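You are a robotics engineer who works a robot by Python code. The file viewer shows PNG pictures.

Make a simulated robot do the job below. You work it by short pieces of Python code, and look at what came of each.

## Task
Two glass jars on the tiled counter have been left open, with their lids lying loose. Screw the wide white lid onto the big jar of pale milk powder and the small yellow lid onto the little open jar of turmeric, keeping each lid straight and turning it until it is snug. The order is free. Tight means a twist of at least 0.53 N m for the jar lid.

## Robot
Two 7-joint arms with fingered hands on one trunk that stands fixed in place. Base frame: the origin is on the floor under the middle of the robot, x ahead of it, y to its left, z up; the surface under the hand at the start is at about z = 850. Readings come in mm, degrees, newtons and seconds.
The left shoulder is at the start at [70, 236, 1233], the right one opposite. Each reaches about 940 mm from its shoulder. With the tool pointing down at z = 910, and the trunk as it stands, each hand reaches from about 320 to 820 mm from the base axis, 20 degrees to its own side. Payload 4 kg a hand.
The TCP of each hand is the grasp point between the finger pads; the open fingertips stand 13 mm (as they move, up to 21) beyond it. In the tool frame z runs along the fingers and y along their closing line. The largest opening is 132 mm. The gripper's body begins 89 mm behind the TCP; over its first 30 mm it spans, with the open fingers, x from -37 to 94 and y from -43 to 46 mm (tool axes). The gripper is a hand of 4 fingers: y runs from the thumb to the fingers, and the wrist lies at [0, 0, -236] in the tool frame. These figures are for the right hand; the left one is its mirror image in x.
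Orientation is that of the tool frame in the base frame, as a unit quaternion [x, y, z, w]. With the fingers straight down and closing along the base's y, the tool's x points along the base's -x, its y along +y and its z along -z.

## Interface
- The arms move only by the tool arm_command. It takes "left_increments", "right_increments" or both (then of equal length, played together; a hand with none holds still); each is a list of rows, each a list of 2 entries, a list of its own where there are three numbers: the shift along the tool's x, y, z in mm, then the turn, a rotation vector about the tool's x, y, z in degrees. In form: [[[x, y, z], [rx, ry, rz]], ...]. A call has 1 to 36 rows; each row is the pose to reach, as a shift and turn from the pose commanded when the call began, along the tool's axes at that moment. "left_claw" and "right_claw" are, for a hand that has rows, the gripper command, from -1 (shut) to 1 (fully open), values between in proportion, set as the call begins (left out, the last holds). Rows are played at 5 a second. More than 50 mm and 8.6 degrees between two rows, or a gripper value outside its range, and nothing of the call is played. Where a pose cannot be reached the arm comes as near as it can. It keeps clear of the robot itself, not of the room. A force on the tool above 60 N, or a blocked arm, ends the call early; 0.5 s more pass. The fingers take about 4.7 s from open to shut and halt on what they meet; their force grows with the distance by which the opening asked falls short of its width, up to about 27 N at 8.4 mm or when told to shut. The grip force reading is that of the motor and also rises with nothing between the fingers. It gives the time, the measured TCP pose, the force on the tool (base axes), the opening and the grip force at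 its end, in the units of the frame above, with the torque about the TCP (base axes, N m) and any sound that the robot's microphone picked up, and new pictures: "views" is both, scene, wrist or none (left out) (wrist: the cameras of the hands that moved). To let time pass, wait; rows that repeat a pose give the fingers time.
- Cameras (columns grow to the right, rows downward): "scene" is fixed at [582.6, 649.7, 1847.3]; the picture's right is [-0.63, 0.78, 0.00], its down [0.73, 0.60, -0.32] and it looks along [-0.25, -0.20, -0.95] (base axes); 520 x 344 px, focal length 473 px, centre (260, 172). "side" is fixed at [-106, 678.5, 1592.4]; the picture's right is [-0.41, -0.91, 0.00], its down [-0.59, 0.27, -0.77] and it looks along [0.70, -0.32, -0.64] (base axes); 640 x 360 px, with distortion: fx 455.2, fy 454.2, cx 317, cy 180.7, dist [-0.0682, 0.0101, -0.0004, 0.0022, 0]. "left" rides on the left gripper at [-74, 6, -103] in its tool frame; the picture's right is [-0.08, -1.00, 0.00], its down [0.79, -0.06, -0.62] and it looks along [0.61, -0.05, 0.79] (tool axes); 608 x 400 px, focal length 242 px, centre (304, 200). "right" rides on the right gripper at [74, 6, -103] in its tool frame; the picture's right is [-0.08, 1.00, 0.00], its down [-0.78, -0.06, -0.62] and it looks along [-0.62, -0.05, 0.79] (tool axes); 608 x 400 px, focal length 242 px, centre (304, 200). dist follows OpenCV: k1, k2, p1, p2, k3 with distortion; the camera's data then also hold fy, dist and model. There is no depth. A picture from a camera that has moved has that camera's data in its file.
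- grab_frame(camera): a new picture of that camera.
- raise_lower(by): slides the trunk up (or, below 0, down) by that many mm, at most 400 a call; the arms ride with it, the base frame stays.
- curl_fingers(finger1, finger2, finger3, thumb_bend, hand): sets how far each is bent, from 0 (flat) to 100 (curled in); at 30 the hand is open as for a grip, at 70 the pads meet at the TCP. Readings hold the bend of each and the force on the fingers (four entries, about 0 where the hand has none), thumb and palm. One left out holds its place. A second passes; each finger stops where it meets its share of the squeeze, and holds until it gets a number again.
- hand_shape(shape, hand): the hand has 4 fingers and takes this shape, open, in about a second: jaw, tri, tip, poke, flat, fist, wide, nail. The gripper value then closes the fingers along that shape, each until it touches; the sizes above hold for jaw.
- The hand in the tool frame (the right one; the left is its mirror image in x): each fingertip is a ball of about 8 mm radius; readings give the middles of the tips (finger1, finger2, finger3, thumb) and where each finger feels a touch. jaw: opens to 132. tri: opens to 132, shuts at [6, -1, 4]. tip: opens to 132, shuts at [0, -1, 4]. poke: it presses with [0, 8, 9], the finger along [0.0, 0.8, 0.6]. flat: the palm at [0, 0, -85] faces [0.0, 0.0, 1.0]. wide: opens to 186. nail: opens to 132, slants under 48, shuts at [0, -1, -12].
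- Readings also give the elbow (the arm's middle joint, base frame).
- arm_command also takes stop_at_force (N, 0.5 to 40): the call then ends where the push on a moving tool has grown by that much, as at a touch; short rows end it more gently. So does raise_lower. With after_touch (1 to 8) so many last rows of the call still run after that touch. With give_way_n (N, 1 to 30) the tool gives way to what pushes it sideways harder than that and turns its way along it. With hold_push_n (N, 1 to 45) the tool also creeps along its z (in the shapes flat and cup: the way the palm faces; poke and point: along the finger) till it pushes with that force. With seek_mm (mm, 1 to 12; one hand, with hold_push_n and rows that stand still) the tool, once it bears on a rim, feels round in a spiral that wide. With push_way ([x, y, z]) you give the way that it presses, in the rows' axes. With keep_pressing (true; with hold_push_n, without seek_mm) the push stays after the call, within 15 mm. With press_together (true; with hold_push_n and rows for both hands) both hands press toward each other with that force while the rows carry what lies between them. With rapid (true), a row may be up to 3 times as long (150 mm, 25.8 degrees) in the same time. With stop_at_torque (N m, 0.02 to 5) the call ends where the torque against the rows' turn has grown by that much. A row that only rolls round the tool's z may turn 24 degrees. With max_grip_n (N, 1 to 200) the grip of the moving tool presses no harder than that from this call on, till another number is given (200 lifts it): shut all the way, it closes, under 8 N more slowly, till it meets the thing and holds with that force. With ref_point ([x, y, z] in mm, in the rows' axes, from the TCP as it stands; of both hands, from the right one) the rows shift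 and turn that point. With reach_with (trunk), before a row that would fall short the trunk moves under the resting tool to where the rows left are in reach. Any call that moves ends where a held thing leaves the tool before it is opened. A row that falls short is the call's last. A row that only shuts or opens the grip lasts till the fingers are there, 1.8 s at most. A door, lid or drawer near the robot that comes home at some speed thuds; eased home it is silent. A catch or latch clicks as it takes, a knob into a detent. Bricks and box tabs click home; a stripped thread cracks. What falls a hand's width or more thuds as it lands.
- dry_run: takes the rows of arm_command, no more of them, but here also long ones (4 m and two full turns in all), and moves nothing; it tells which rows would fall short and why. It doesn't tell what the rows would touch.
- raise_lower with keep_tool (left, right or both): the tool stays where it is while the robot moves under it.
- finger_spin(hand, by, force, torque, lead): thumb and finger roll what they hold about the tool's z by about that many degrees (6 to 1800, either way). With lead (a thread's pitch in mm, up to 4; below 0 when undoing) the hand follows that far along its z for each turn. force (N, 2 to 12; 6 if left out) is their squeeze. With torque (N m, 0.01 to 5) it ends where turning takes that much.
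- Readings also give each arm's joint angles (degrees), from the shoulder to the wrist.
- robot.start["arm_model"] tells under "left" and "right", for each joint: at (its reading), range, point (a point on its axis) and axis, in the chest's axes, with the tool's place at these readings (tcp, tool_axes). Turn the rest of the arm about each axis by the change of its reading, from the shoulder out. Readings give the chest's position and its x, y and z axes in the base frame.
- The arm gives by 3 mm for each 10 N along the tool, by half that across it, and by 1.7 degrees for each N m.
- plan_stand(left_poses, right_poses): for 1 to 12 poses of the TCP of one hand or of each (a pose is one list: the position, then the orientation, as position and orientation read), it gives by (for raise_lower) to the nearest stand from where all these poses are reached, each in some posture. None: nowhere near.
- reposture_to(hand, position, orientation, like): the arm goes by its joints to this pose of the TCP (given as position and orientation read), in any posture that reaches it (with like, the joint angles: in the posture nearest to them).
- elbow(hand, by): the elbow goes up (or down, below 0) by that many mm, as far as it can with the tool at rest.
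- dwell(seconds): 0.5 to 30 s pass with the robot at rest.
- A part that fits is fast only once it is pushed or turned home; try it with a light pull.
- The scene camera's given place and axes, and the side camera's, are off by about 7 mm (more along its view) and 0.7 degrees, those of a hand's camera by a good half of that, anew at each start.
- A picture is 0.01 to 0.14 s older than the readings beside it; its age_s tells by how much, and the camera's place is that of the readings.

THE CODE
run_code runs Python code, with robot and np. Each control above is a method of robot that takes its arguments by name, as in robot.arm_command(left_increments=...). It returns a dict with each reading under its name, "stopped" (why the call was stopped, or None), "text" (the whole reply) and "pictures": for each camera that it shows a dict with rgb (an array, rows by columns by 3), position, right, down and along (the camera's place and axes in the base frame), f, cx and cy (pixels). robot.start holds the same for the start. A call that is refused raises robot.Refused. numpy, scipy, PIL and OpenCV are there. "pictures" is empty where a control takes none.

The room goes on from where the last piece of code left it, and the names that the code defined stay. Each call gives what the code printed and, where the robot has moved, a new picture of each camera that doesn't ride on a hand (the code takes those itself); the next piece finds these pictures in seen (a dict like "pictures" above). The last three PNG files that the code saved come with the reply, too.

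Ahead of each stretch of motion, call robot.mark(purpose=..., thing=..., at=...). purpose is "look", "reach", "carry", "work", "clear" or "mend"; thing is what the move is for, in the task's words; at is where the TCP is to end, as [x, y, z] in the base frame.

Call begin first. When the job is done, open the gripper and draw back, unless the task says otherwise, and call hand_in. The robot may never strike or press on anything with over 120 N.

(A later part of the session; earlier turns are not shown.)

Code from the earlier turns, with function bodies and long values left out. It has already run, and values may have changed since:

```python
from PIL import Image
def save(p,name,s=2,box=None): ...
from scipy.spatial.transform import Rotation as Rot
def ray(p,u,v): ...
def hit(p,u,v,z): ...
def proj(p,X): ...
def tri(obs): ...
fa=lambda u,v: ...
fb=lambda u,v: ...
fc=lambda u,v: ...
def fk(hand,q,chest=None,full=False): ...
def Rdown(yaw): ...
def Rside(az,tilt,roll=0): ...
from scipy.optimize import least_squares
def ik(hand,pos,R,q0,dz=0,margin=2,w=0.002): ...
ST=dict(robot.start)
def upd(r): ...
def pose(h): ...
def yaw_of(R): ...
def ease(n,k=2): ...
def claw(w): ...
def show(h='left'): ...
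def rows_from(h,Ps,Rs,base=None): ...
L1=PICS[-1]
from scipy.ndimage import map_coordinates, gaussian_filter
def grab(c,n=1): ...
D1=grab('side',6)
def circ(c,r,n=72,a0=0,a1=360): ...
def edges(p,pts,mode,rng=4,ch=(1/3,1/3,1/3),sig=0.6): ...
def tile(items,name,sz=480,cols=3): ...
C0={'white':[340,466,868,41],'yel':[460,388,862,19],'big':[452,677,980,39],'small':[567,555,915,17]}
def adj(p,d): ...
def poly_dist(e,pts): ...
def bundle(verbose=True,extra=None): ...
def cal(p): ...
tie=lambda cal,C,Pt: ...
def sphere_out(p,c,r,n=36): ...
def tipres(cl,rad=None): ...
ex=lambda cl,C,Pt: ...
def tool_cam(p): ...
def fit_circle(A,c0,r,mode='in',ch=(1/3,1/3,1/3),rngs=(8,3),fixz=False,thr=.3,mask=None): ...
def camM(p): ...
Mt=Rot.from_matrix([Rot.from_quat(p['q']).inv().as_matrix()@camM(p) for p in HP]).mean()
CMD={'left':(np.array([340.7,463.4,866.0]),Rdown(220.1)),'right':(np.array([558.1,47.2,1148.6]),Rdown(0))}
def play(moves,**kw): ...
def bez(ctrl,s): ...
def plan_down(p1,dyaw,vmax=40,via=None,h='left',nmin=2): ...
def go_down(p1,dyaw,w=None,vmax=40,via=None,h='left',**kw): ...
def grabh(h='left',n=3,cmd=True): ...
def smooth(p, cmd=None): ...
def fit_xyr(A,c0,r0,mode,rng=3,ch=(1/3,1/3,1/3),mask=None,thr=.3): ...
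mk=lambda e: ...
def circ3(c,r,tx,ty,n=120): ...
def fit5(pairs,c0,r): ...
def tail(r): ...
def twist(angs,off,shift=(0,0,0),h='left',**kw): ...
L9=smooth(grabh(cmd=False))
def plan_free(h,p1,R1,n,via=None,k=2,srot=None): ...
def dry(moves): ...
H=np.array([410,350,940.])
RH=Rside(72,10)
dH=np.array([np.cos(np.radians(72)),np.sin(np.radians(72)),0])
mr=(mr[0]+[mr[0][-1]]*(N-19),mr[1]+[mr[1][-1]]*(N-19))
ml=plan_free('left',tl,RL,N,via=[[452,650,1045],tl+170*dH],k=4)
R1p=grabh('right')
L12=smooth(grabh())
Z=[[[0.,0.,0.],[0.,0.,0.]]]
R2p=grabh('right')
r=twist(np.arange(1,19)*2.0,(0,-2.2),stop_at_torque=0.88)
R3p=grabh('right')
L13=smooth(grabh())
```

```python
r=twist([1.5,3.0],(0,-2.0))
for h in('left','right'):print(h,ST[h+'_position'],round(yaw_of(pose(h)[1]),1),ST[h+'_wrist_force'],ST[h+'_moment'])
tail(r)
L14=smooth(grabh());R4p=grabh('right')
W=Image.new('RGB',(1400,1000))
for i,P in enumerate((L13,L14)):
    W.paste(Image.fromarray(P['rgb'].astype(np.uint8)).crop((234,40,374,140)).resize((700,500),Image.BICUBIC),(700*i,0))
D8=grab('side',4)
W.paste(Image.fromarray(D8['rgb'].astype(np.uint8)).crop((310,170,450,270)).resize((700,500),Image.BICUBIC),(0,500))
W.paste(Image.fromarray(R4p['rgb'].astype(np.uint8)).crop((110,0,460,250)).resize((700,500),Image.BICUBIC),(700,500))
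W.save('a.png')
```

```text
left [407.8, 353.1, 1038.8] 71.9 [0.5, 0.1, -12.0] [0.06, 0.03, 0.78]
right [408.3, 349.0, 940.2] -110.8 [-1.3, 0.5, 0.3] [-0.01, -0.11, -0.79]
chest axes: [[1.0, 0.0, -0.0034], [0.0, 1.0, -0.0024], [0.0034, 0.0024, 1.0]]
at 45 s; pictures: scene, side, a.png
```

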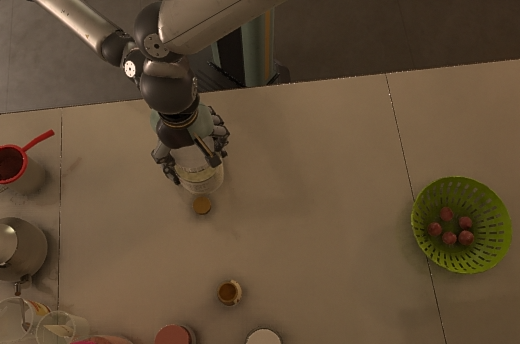

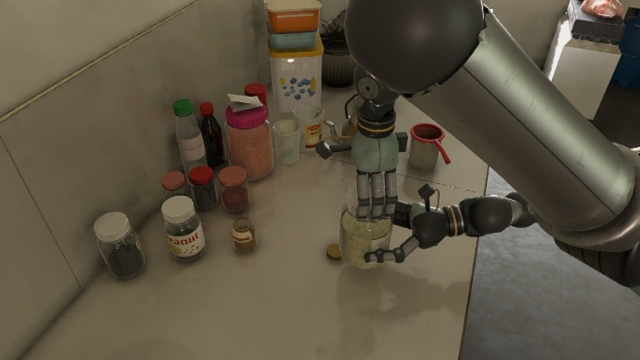

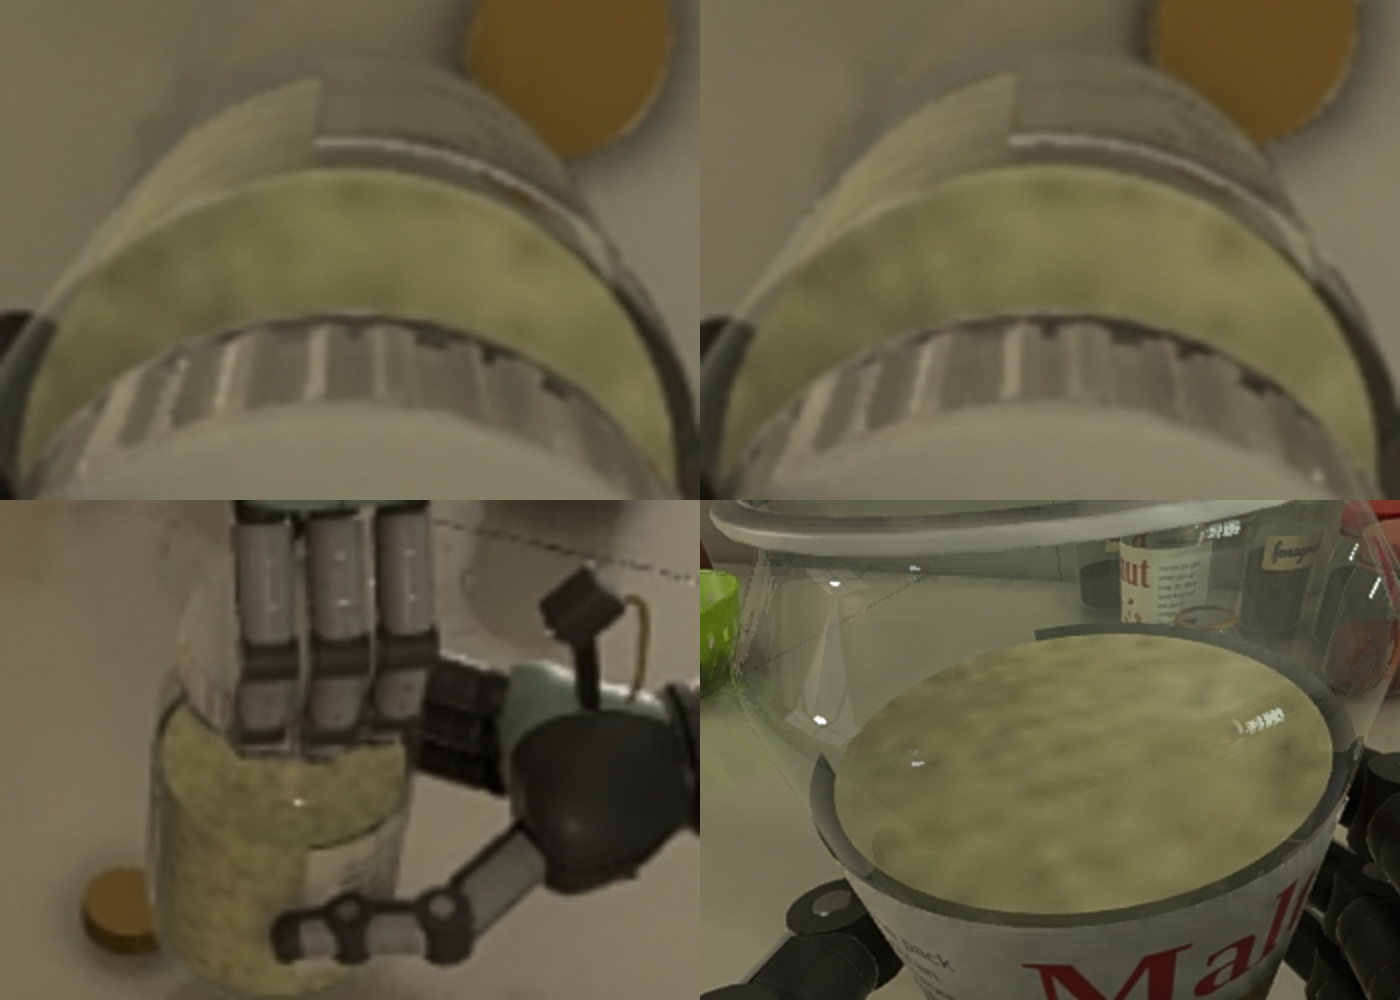

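```python
robot.mark(purpose='clear',thing='big jar of milk powder',at=[410,350,940])
r=upd(robot.arm_command(right_increments=Z,right_claw=claw(126)))
print(ST['t'],ST['right_grip_width'],ST['left_position'],ST['left_wrist_force'],yaw_of(pose('left')[1]),ST['right_position'],yaw_of(pose('right')[1]),r['stopped'])
assert ST['right_grip_width']>115 and ST['left_wrist_force'][2]<-9
CMD['left']=(np.array([407.6,353.0,1041.5]),pose('left')[1])
CMD['right']=(np.array([407.3,349.6,941.2]),pose('right')[1])
robot.mark(purpose='carry',thing='big jar of milk powder',at=[449,676,999])
N=16
ml=plan_free('left',[449.2,676.5,1009],Rdown(87),N,via=[CMD['left'][0]+170*dH,[450,672,1045]],k=3)
mr=plan_free('right',H-90*dH,RH,8,k=2);mr=(mr[0]+[mr[0][-1]]*(N-8),mr[1]+[mr[1][-1]]*(N-8))
r=play({'left':ml,'right':mr})
print(ST['t'],ST['left_position'],ST['left_wrist_force'])
if ST['left_wrist_force'][2]<-8 and not r['stopped']:
    p,R=CMD['left']
    r=play({'left':([p-[0,0,3*i] for i in range(1,6)],[R]*5)},stop_at_force=10)
show();tail(r)
D9=grab('side',4);save(D9,'a.png',6,(130,190,270,335))
```

```text
46.4 126.7 [407.3, 353.1, 1038.6] [0.6, 0.5, -11.1] 70.20952900783529 [408.1, 349.3, 940.0] -109.49436534259267 None
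50.7 [447.3, 676.5, 1006.9] [0.4, -0.1, -10.5]
STOPPED stopped in row 5 (left hand): the force on the tool changed by as much as was asked; the commanded pose now lies on the row's line, as far along as the tool got
t 52.6 stopped stopped in row 5 (left hand): the force on the tool changed by as much as was asked; the commanded pose now lies on the row's line, as far along as the tool got left [ 449.5  676.6 1000.1] yaw 87.1 zaxis [ 0.0015  0.0042 -1.    ]
   left_wrist_force [1.1, 0.2, -6.3]
   left_moment [0.04, 0.04, -0.01]
   left_grip_width 69.6
   left_grasp_force 27.0
   left_shape jaw
   left_bend [52.0, 48.0, 52.0, 48.0]
   left_finger forces [10.8, 8.7, 10.7, 0.0, 29.8, 0.0]
   left_fingertips [[-23.3, 39.4, 4.8], [0.6, 45.0, 5.0], [23.3, 39.6, 5.4], [0.0, -47.7, 2.8]]
   left_joint angles [-28.8, 127.1, -8.9, 75.2, -54.7, 40.9, -86.9]
   left_elbow [197.1, 513.4, 1397.4]
   left_mean force [0.04, 0.29, -11.07]
   left_touch [[-21.6, 33.6, 5.3], [0.1, 39.3, 5.2], [20.3, 33.9, 5.0], [0.7, -41.7, 3.1]]
stopped in row 5 (left hand): the force on the tool changed by as much as was asked; the commanded pose now lies on the row's line, as far along as the tool got
at 53 s; pictures: scene, side, a.png
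```

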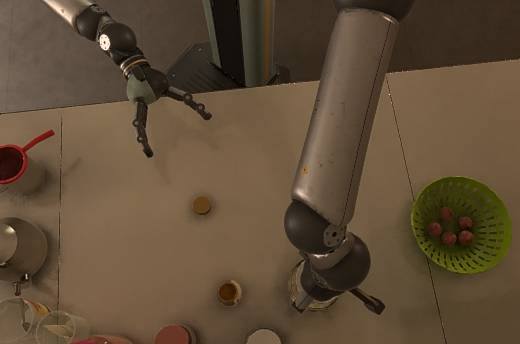

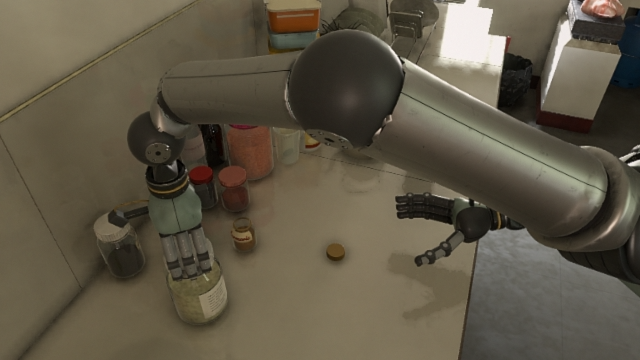

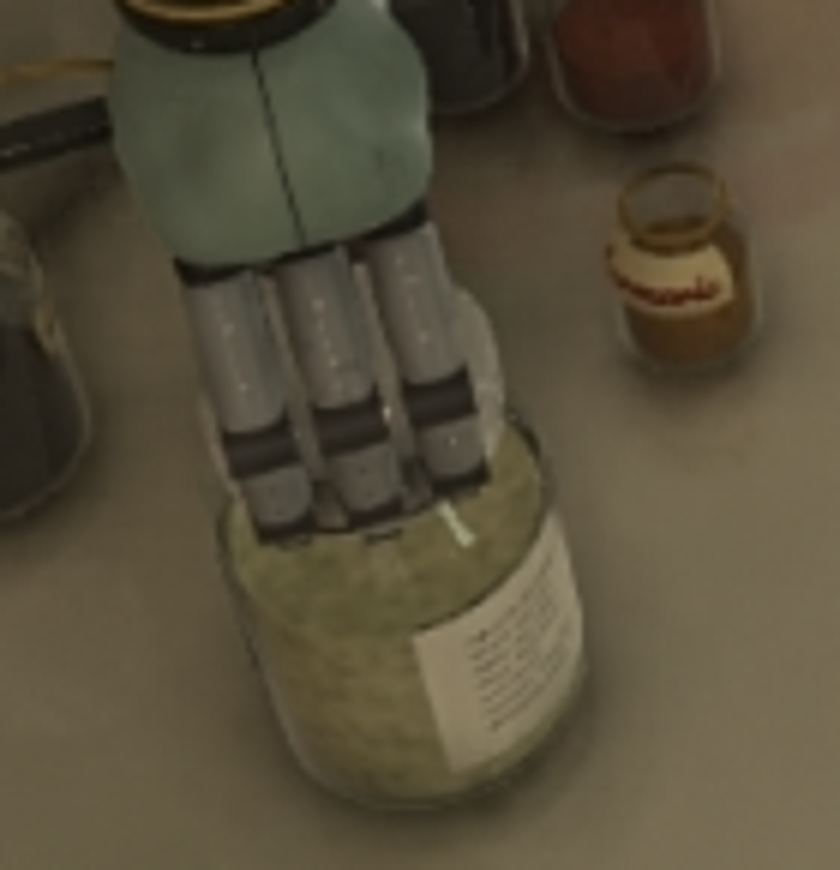

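```python
robot.mark(purpose='clear',thing='wide white lid',at=[449,676,1040])
r=upd(robot.arm_command(left_increments=Z,left_claw=claw(106)))
print(ST['t'],ST['left_grip_width'],ST['left_position'],ST['left_wrist_force'],ST['left_fingertips'])
assert ST['left_grip_width']>98
L15=smooth(grabh(cmd=False));print(L15['est'])
CMD['left']=(np.array([449.2,676.5,L15['est'][2]]),Rdown(87))
robot.mark(purpose='reach',thing='small yellow lid',at=[459.5,388.2,864])
Ps,Rs=plan_down([459.5,388.2,888],150,via=[[449,676,1120],[459,388,1080]])
print(len(Ps),np.round(Ps[:10]))
k=8
r=play({'left':(Ps[:k],Rs[:k])})
r=play({'left':(Ps[k:],Rs[k:])},left_claw=claw(56))
show();tail(r)
L16=smooth(grabh());print(L16['est']);save(L16,'b.png',2)
y=C0['yel'];A=cal(L16);c,e,md=fit_circle(A,y[:3],y[3],ch=(1,0,-.7),rngs=(5,2));print(c.round(1),md)
tile([(L16,[e,proj(A,circ(y[:3],y[3]))])],'a.png',700)
```

```text
54.9 106.0 [448.9, 676.7, 998.1] [-0.7, 0.4, 0.7] [[-22.2, 60.9, 5.1], [0.4, 61.1, 4.7], [22.7, 60.2, 5.3], [-0.4, -62.4, 4.4]]
[448.98960138 677.18887359 997.91644293]
20 [[ 449.  676. 1005.]
 [ 449.  674. 1017.]
 [ 449.  666. 1033.]
 [ 450.  655. 1045.]
 [ 450.  640. 1055.]
 [ 451.  622. 1062.]
 [ 452.  601. 1066.]
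 [ 452.  579. 1067.]
 [ 453.  556. 1066.]
 [ 454.  532. 1061.]]
t 59.8 stopped None left [461.  389.3 887.6] yaw -123.0 zaxis [-0.001   0.0018 -1.    ]
   left_wrist_force [0.2, 0.1, 0.5]
   left_moment [0.0, -0.01, -0.04]
   left_grip_width 55.9
   left_grasp_force 0.1
   left_shape jaw
   left_bend [53.0, 53.0, 53.0, 53.0]
   left_finger forces [0.1, 0.0, 0.0, 0.0, 0.0, 0.0]
   left_fingertips [[-22.9, 36.3, 4.7], [-0.3, 35.7, 5.1], [22.4, 36.2, 5.4], [0.3, -38.2, 3.2]]
   left_joint angles [-48.8, 125.8, 25.7, 112.8, -55.3, 10.2, 105.8]
   left_elbow [250.6, 509.4, 1356.2]
   left_mean force [0.07, 0.4, -0.68]
   left_touch [[-21.6, 33.6, 5.3], [0.1, 39.3, 5.2], [20.3, 33.9, 5.0], [0.7, -41.7, 3.1]]
chest axes: [[1.0, 0.0, -0.003], [0.0, 1.0, -0.0014], [0.003, 0.0014, 1.0]]
[460.04776408 388.49788874 887.81605302]
[457.3 389.2 863.1] 0.3113684474493139
at 60 s; pictures: scene, side, b.png, a.png
```

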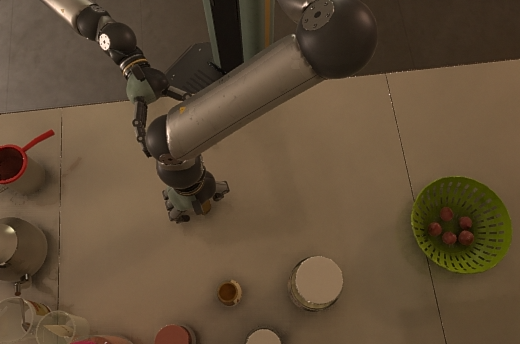

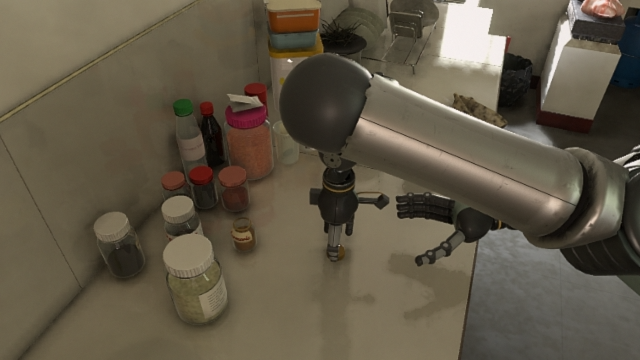

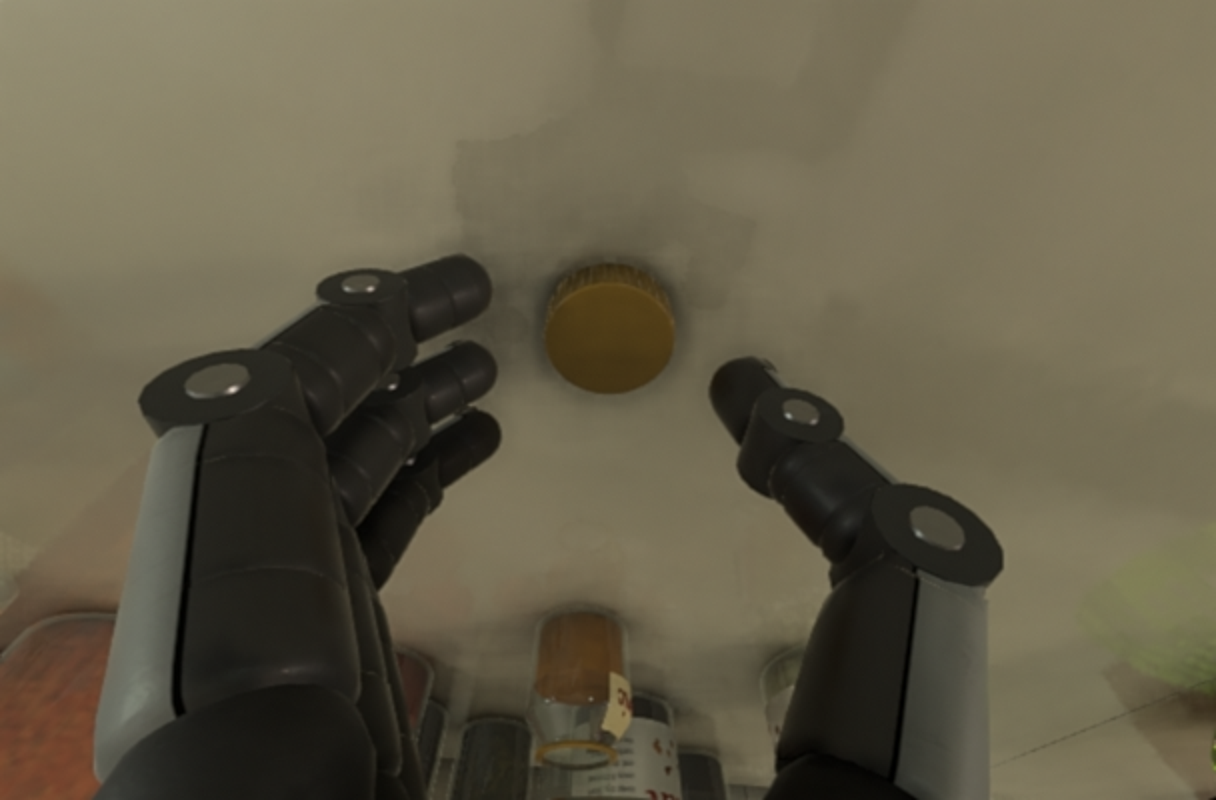

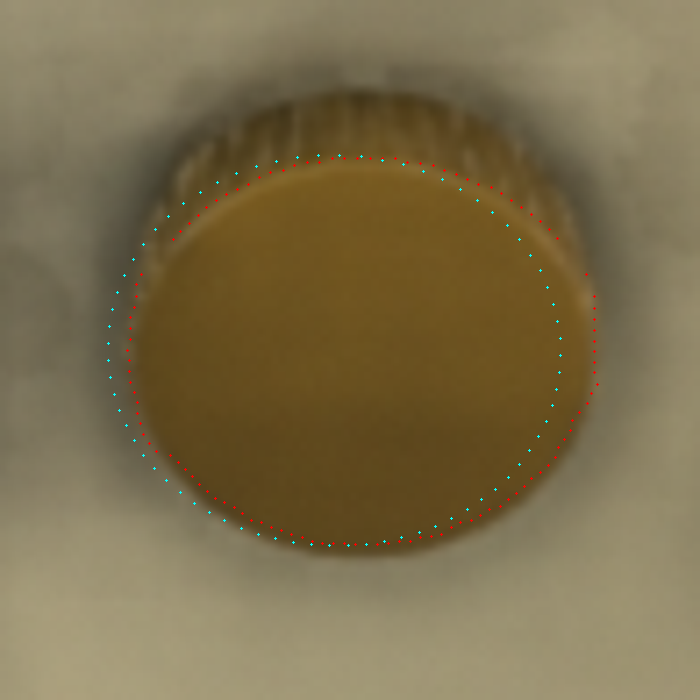

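```python
def gedges(p,pts,rng=2.5,sig=.6,closed=True):
    I=np.asarray(p['rgb'],float);G=[gaussian_filter(I[...,k],sig) for k in range(3)]
    T=np.gradient(pts,axis=0);N=np.stack([T[:,1],-T[:,0]],1);N/=np.linalg.norm(N,axis=1)[:,None]
    s=np.arange(-rng,rng+.01,.1);out=[];st=[]
    for a,nn in zip(pts,N):
        q=a+s[:,None]*nn
        if q[:,0].min()<1 or q[:,1].min()<1 or q[:,0].max()>I.shape[1]-1 or q[:,1].max()>I.shape[0]-1: continue
        pr=lambda g,d:map_coordinates(g,[q[:,1]+d*nn[1]-.5,q[:,0]+d*nn[0]-.5],order=1)
        v=np.sqrt(sum((pr(g,-.7)-pr(g,.7))**2 for g in G));i=v.argmax()
        if 0<i<len(s)-1: out.append(q[i]);st.append(v[i])
    return np.array(out),np.array(st)
et,_=gedges(L16,proj(A,circ(c,19.2,100)),2.5);eb,_=gedges(L16,proj(A,circ([c[0],c[1],849.7],19.3,30,237-55,237+55)),3)
g=lambda x:np.r_[poly_dist(et,proj(A,circ(x[:3],x[3],240))),poly_dist(eb,proj(A,circ([x[0],x[1],849.7],x[3],240)))]
s=least_squares(g,[*c,19.2],loss='cauchy',f_scale=.5);YL=s.x;print(YL.round(1),np.median(abs(s.fun)))
sm=C0['small']
tile([(L16,[et,eb]),(L16,[proj(A,circ(sm[:3],sm[3],16)),proj(A,circ([sm[0],sm[1],850],25,16)),proj(A,circ([sm[0],sm[1],925],16,16))])],'a.png',700)
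R5p=grabh('right');save(R5p,'b.png',2)
```

```text
[457.7 389.9 863.1  19.4] 0.19373623167129717
at 60 s; pictures: a.png, b.png
```

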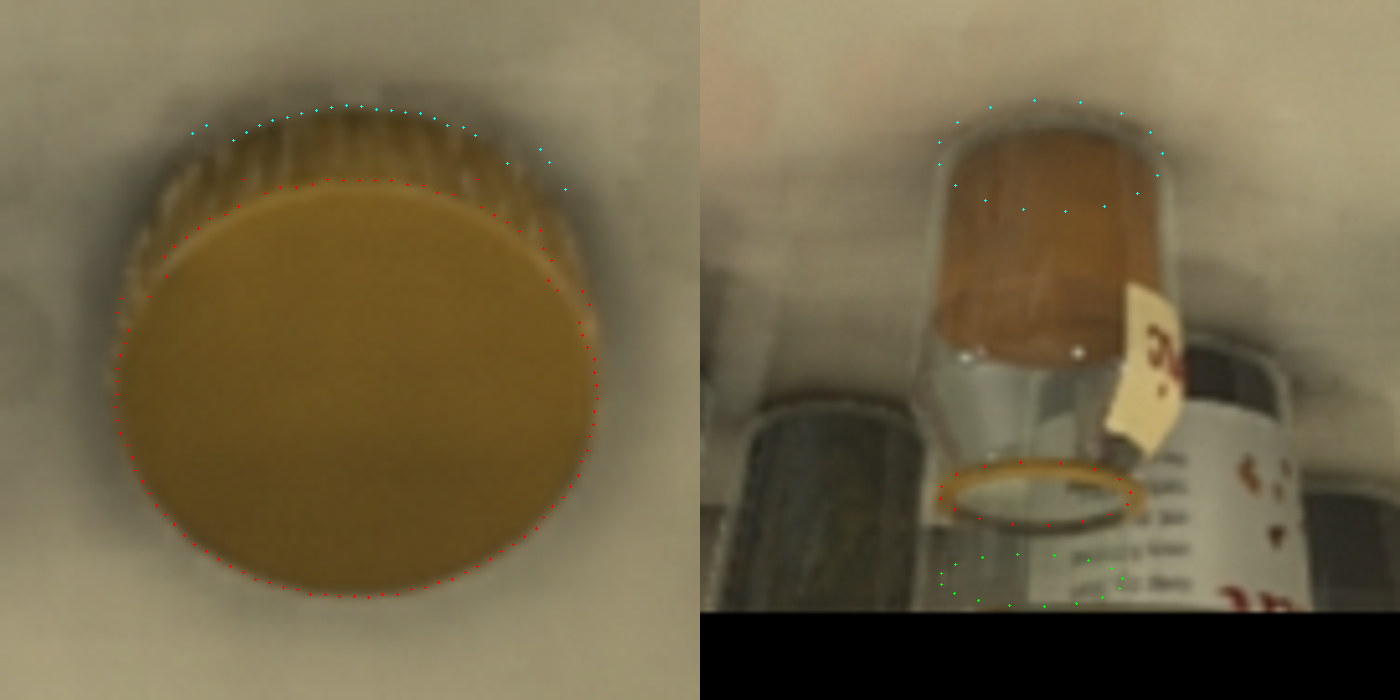

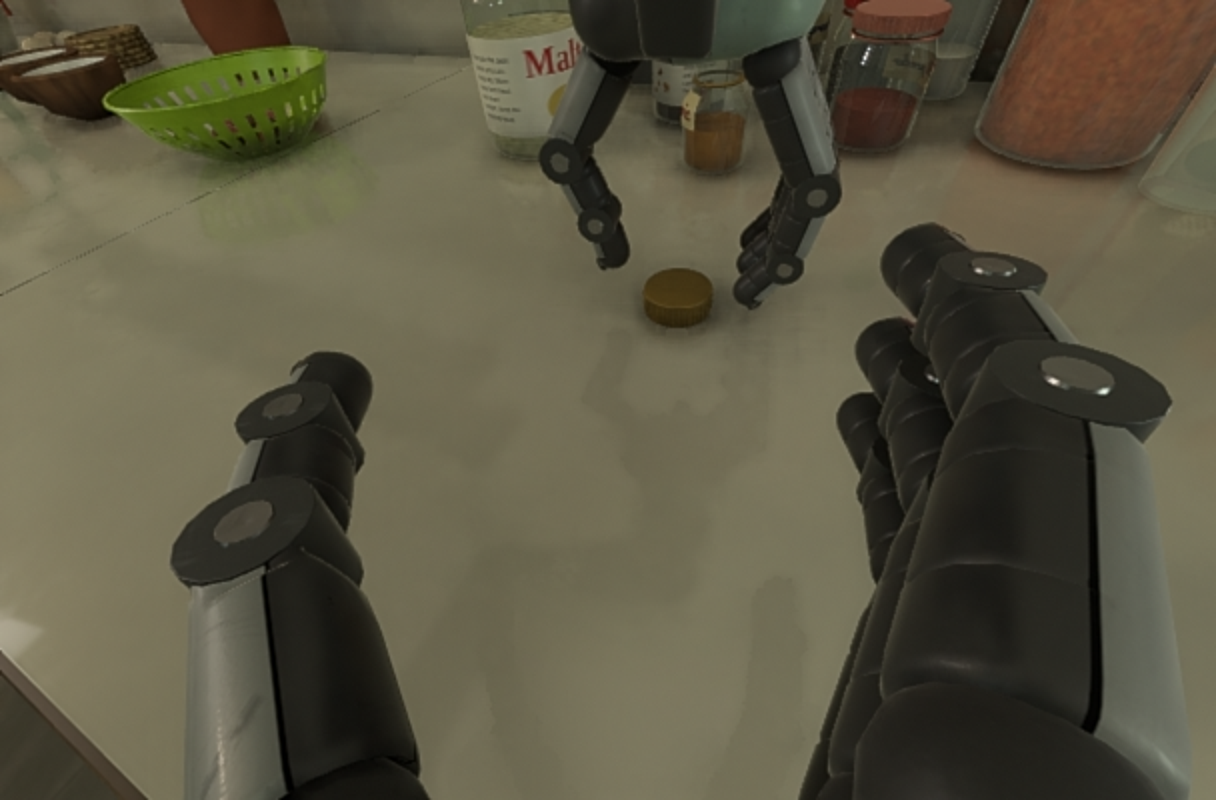

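```python
robot.mark(purpose='reach',thing='small yellow lid',at=[457.5,389.5,863.5])
r=go_down([457.3,389.5,863.5],0,vmax=9)
print(ST['left_position'],ST['left_wrist_force'],ST['left_finger forces'])
assert abs(ST['left_wrist_force'][2])<6
r=upd(robot.arm_command(left_increments=Z,left_claw=-1))
show();tail(r)
L17=smooth(grabh());print(L17['est']);save(L17,'b.png',4,(170,100,440,280))
R6p=grabh('right');save(R6p,'a.png',6,(260,70,430,190))
```

```text
[458.7, 390.3, 864.0] [0.0, 1.6, 4.0] [2.8, 0.3, 0.4, 0.1, 0.9, 0.0]
t 64.4 stopped None left [459.1 390.3 863.5] yaw -122.9 zaxis [ 4.5e-03  2.0e-04 -1.0e+00]
   left_wrist_force [1.0, -0.4, 3.4]
   left_moment [-0.04, 0.02, 0.03]
   left_grip_width 25.3
   left_grasp_force 27.3
   left_shape jaw
   left_bend [71.0, 61.0, 71.0, 58.0]
   left_finger forces [10.4, 8.4, 7.4, 0.1, 22.7, 0.0]
   left_fingertips [[-22.8, 6.6, 3.6], [-0.5, 22.7, 4.3], [22.9, 4.6, 4.1], [0.2, -27.2, 2.3]]
   left_joint angles [-52.1, 125.8, 25.3, 111.9, -52.5, 8.0, 105.3]
   left_elbow [257.4, 510.7, 1344.4]
   left_mean force [0.11, -0.16, 4.83]
   left_touch [[-20.1, 4.3, 5.9], [0.9, 17.6, 4.8], [18.3, 3.4, 4.0], [-1.1, -20.2, 2.1]]
chest axes: [[1.0, 0.0001, -0.0028], [-0.0001, 1.0, -0.0012], [0.0028, 0.0012, 1.0]]
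[458.24917604 389.20115191 863.42181116]
at 64 s; pictures: scene, side, b.png, a.png
```

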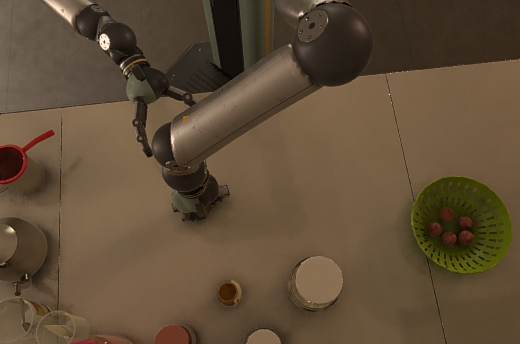

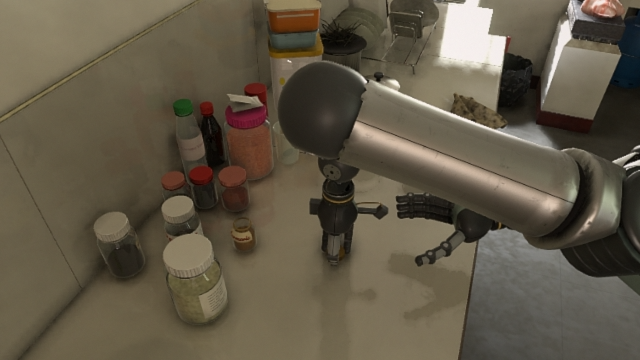

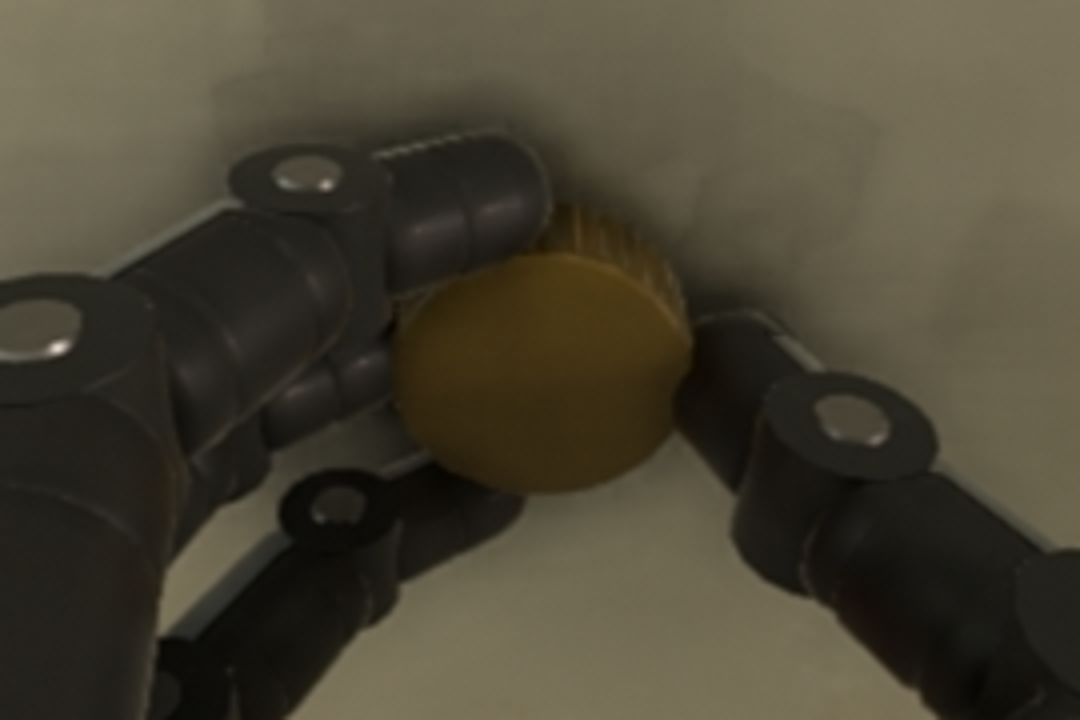

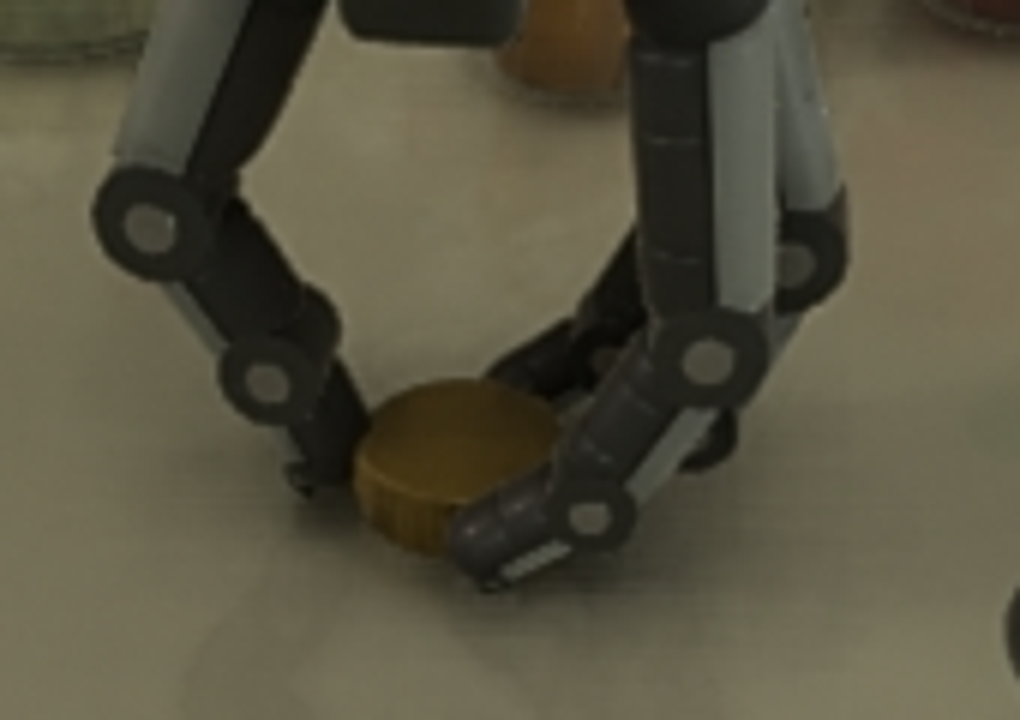

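```python
print('peanut',tri([(cal(D1),177.8,206.5),(cal(L9),365.5,295.5)]),'chili',tri([(cal(D1),232.5,174.5),(cal(L9),286,325),(cal(L1),548,251)]))
sm=C0['small']
mv=plan_down([554.5,564.5,968],78,via=[[457,389,960],[520,510,985]])
t=dry({'left':(mv[0]+[np.array([566,555,928])],mv[1]+[mv[1][-1]])});print(t,len(mv[0]))
assert t.startswith('every')
robot.mark(purpose='carry',thing='small yellow lid',at=[566,555,931])
r=play({'left':mv})
show();tail(r)
L18=smooth(grabh());print(L18['est']);save(L18,'b.png',4,(170,50,440,280))
R7p=grabh('right');save(R7p,'a.png',7,(280,0,440,100))
```

```text
peanut (array([605.45868899, 668.99758924, 972.55742023]), [0.1, 0.1]) chili (array([693.66880165, 534.6864667 , 940.39991416]), [2.3, 1.9, 1.3])
every row is in reach
left fingertips at the last pose, as now bent (base frame): [[588.0, 545.0, 924.0], [583.0, 573.0, 924.0], [554.0, 576.0, 924.0], [547.0, 537.0, 926.0]] 12
t 67.2 stopped None left [556.  564.2 968.2] yaw -44.6 zaxis [ 0.0097  0.0025 -0.9999]
   left_wrist_force [0.2, -0.6, -0.8]
   left_moment [0.0, 0.01, 0.0]
   left_grip_width 24.9
   left_grasp_force 27.4
   left_shape jaw
   left_bend [71.0, 61.0, 71.0, 58.0]
   left_finger forces [9.6, 7.3, 7.4, 0.1, 24.2, 0.0]
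   left_fingertips [[-23.1, 5.9, 4.7], [0.0, 23.3, 5.2], [22.9, 4.6, 4.1], [0.2, -27.2, 2.3]]
   left_joint angles [-52.9, 128.7, 27.9, 69.9, -66.9, 31.0, 148.3]
   left_elbow [268.5, 496.9, 1351.8]
   left_mean force [0.11, -0.16, 4.83]
   left_touch [[-18.2, 4.0, 3.9], [1.1, 16.7, 4.5], [17.9, 2.7, 3.3], [-1.0, -20.9, 1.4]]
chest axes: [[1.0, 0.0, -0.0032], [0.0, 1.0, -0.0018], [0.0032, 0.0018, 1.0]]
[555.18763163 564.02250958 968.18172144]
at 67 s; pictures: scene, side, b.png, a.png
```

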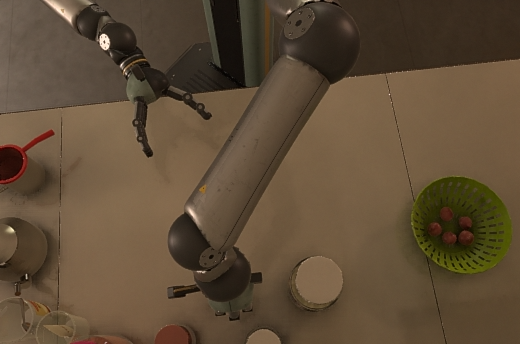

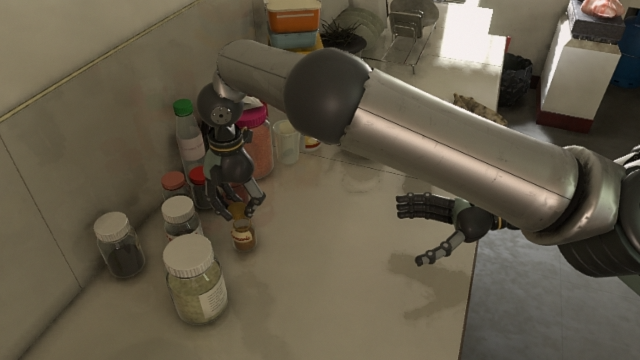

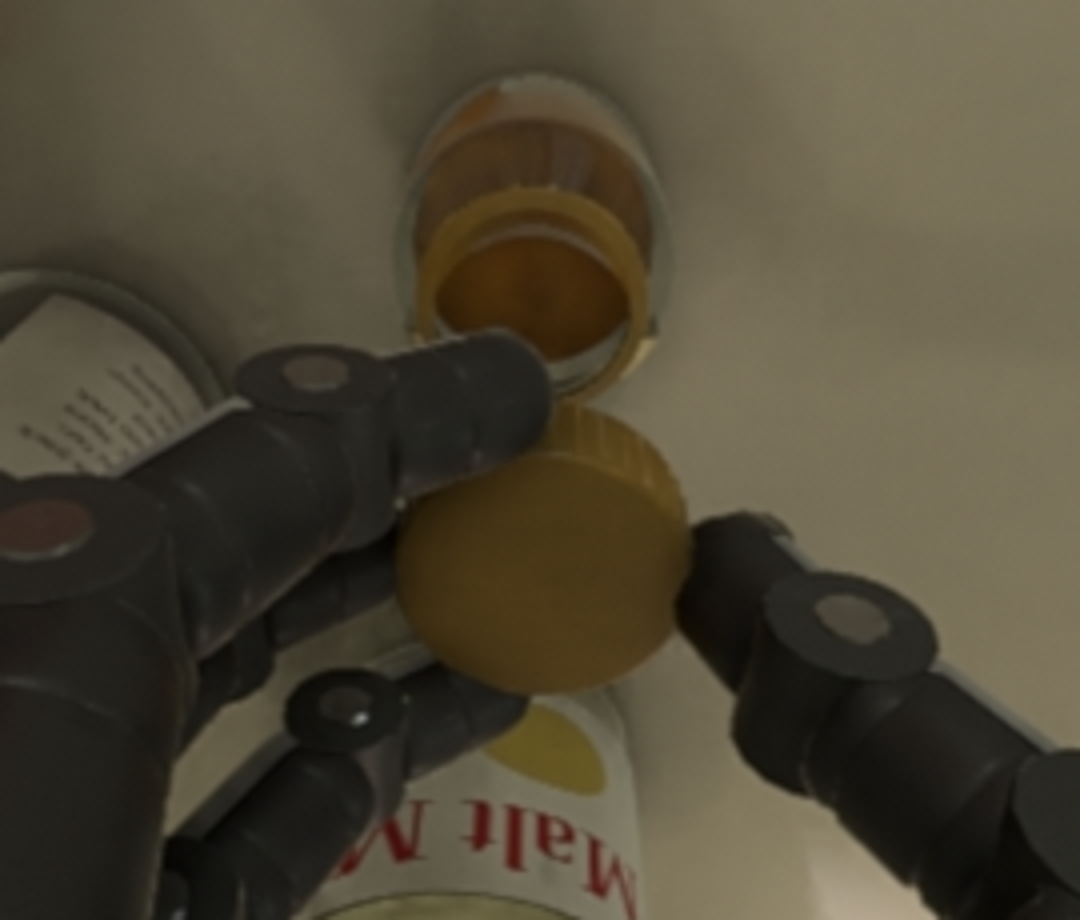

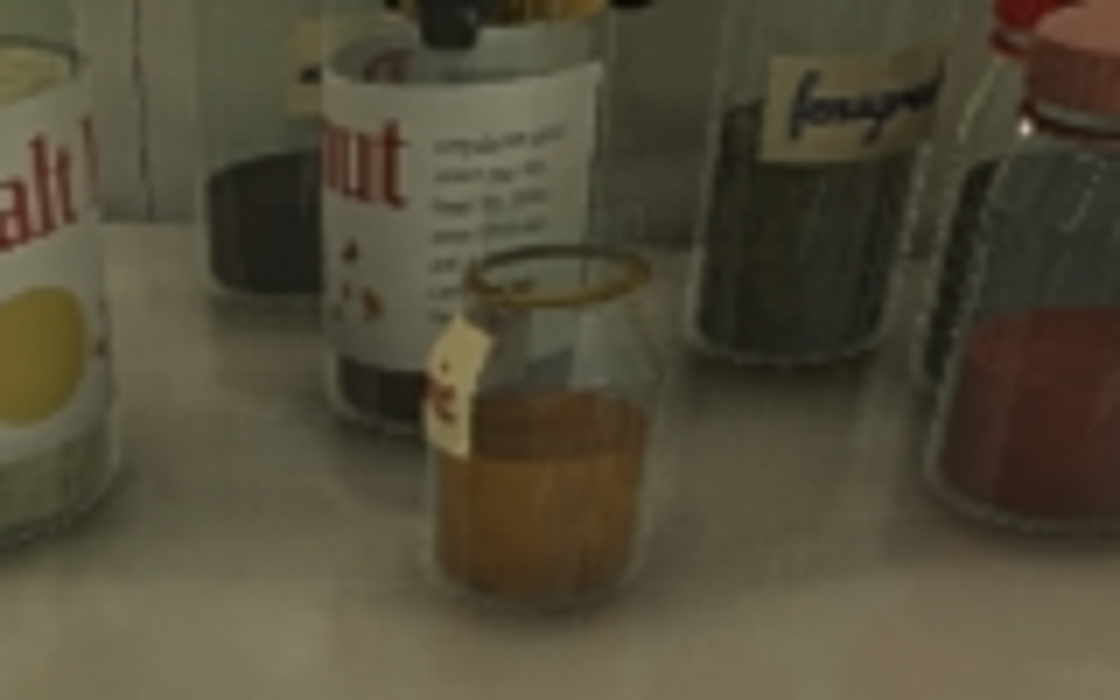

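```python
A=cal(L18);Rq=Rot.from_quat(L18['q'])
def fit_ylid(P):
    A=cal(P);Rq=Rot.from_quat(P['q']);c=P['est']+Rq.apply([0,-1.8,0.3])
    for rng in(3.5,1.5):
        e,st=gedges(P,proj(A,circ(c,19.4,120)),rng)
        ang=np.degrees(np.arctan2(-(e[:,1]-192.5),e[:,0]-305.5))%360
        e=e[((ang<100)&(ang>5))|((ang>200)&(ang<335))]
        g=lambda x:np.r_[poly_dist(e,proj(A,circ(x,19.4,240))),(x[2]-P['est'][2]+.3)*1.0]
        s=least_squares(g,c,loss='soft_l1',f_scale=.5);c=s.x
    return c,e,Rq.inv().apply(c-P['est'])
for P in(L17,L18):
    c,e,t=fit_ylid(P);print(c.round(1),t.round(1))
mk=lambda e:(e[:,1]<128)|((e[:,0]>312)&(e[:,1]<148))
xo,eo,m1=fit_xyr(A,sm[:3],19.4,'in',rng=4,ch=(1,.5,-1),mask=mk);xi,ei,m2=fit_xyr(A,[xo[0],xo[1],sm[2]],16.3,'out',rng=2,ch=(1,1,-1),mask=mk)
print(xo.round(1),m1,xi.round(1),m2,'offset',(xo[:2]-c[:2]).round(1),(xi[:2]-c[:2]).round(1))
D10=grab('side',4);A2=cal(D10)
tile([(L18,[eo,ei,e,proj(A,circ([xo[0],xo[1],sm[2]],xo[2],36)),proj(A,circ(c,19.4,36))]),(D10,[proj(A2,circ(c,19.4,24)),proj(A2,circ(c-[0,0,13.4],19.4,24)),proj(A2,circ([xo[0],xo[1],sm[2]],xo[2],24))])],'a.png',750)
print((Rot.from_matrix(camM(L18))*Mt.inv()).as_matrix()[:,2],(Rot.from_matrix(camM(L17))*Mt.inv()).as_matrix()[:,2])
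```

```text
[455.4 390.2 864. ] [-0.7 -3.  -0.6]
[551.8 562.9 966. ] [ 1.7 -3.2  2.1]
[566.1 553.2  19.4] 0.2571030364666349 [565.6 553.7  16.5] 0.2464224104913081 offset [14.3 -9.8] [13.8 -9.3]
[ 0.00823896  0.00192892 -0.9999642 ] [ 0.00485223  0.0017665  -0.99998667]
at 67 s; pictures: a.png
```

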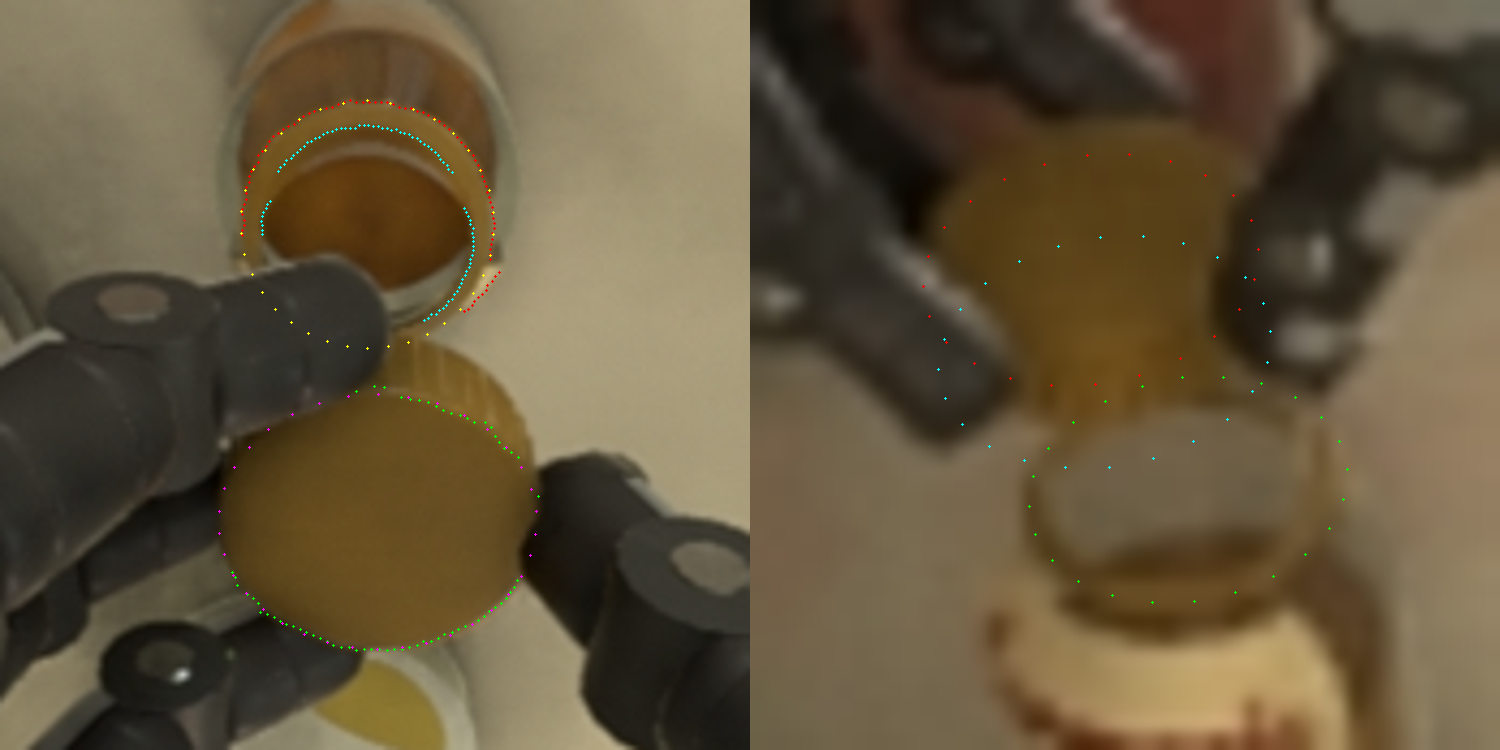

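```python
p,R=CMD['left'];CMD['left']=(p,Rot.from_rotvec([0.001,-0.005,0])*R)
r=go_down(p+[12.3,-8.2,-23],0,via=[p+[12.3,-8.2,-5]],vmax=10)
show()
L19=smooth(grabh());R8p=grabh('right',6);D11=grab('side',6)
print(L19['est'])
def panel(name,items,sz=(700,600)):
    W=Image.new('RGB',(sz[0]*len(items),sz[1]))
    for i,(P,box) in enumerate(items):
        W.paste(Image.fromarray(np.clip(np.asarray(P['rgb'],float)*1.5,0,255).astype(np.uint8)).crop(box).resize(sz,Image.BICUBIC),(sz[0]*i,0))
    W.save(name)
panel('a.png',[(R8p,(315,0,406,78)),(L19,(236,110,376,230))])
A=cal(L19);Rq=Rot.from_quat(L19['q']);c=L19['est']+Rq.apply([0,-3.1,0.2]);A2=cal(D11)
tile([(L19,[proj(A,circ([c[0],c[1],sm[2]-1],19.4,36)),proj(A,circ([c[0],c[1],893],25.5,36))]),(D11,[proj(A2,circ(c,19.4,24)),proj(A2,circ(c-[0,0,13.4],19.4,24)),proj(A2,circ([c[0],c[1],sm[2]],19.4,24))])],'b.png',700)
```

```text
t 68.3 stopped None left [567.4 556.7 945.3] yaw -44.7 zaxis [-0.0074  0.003  -1.    ]
   left_wrist_force [0.1, 0.1, 0.2]
   left_moment [0.01, -0.03, -0.01]
   left_grip_width 24.9
   left_grasp_force 27.2
   left_shape jaw
   left_bend [71.0, 61.0, 71.0, 58.0]
   left_finger forces [9.4, 7.3, 7.2, 0.0, 24.4, 0.0]
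   left_fingertips [[-23.1, 5.9, 4.7], [0.0, 23.3, 5.2], [22.9, 4.6, 4.1], [0.2, -27.2, 2.3]]
   left_joint angles [-57.8, 130.9, 29.1, 67.4, -64.5, 31.8, 149.8]
   left_elbow [286.7, 492.9, 1340.9]
   left_mean force [0.11, -0.16, 4.83]
   left_touch [[-18.5, 4.0, 4.1], [0.9, 16.3, 3.7], [18.3, 2.8, 3.6], [-1.0, -21.1, 1.6]]
[566.84234653 555.9823786  945.05304927]
at 68 s; pictures: scene, side, a.png, b.png
```

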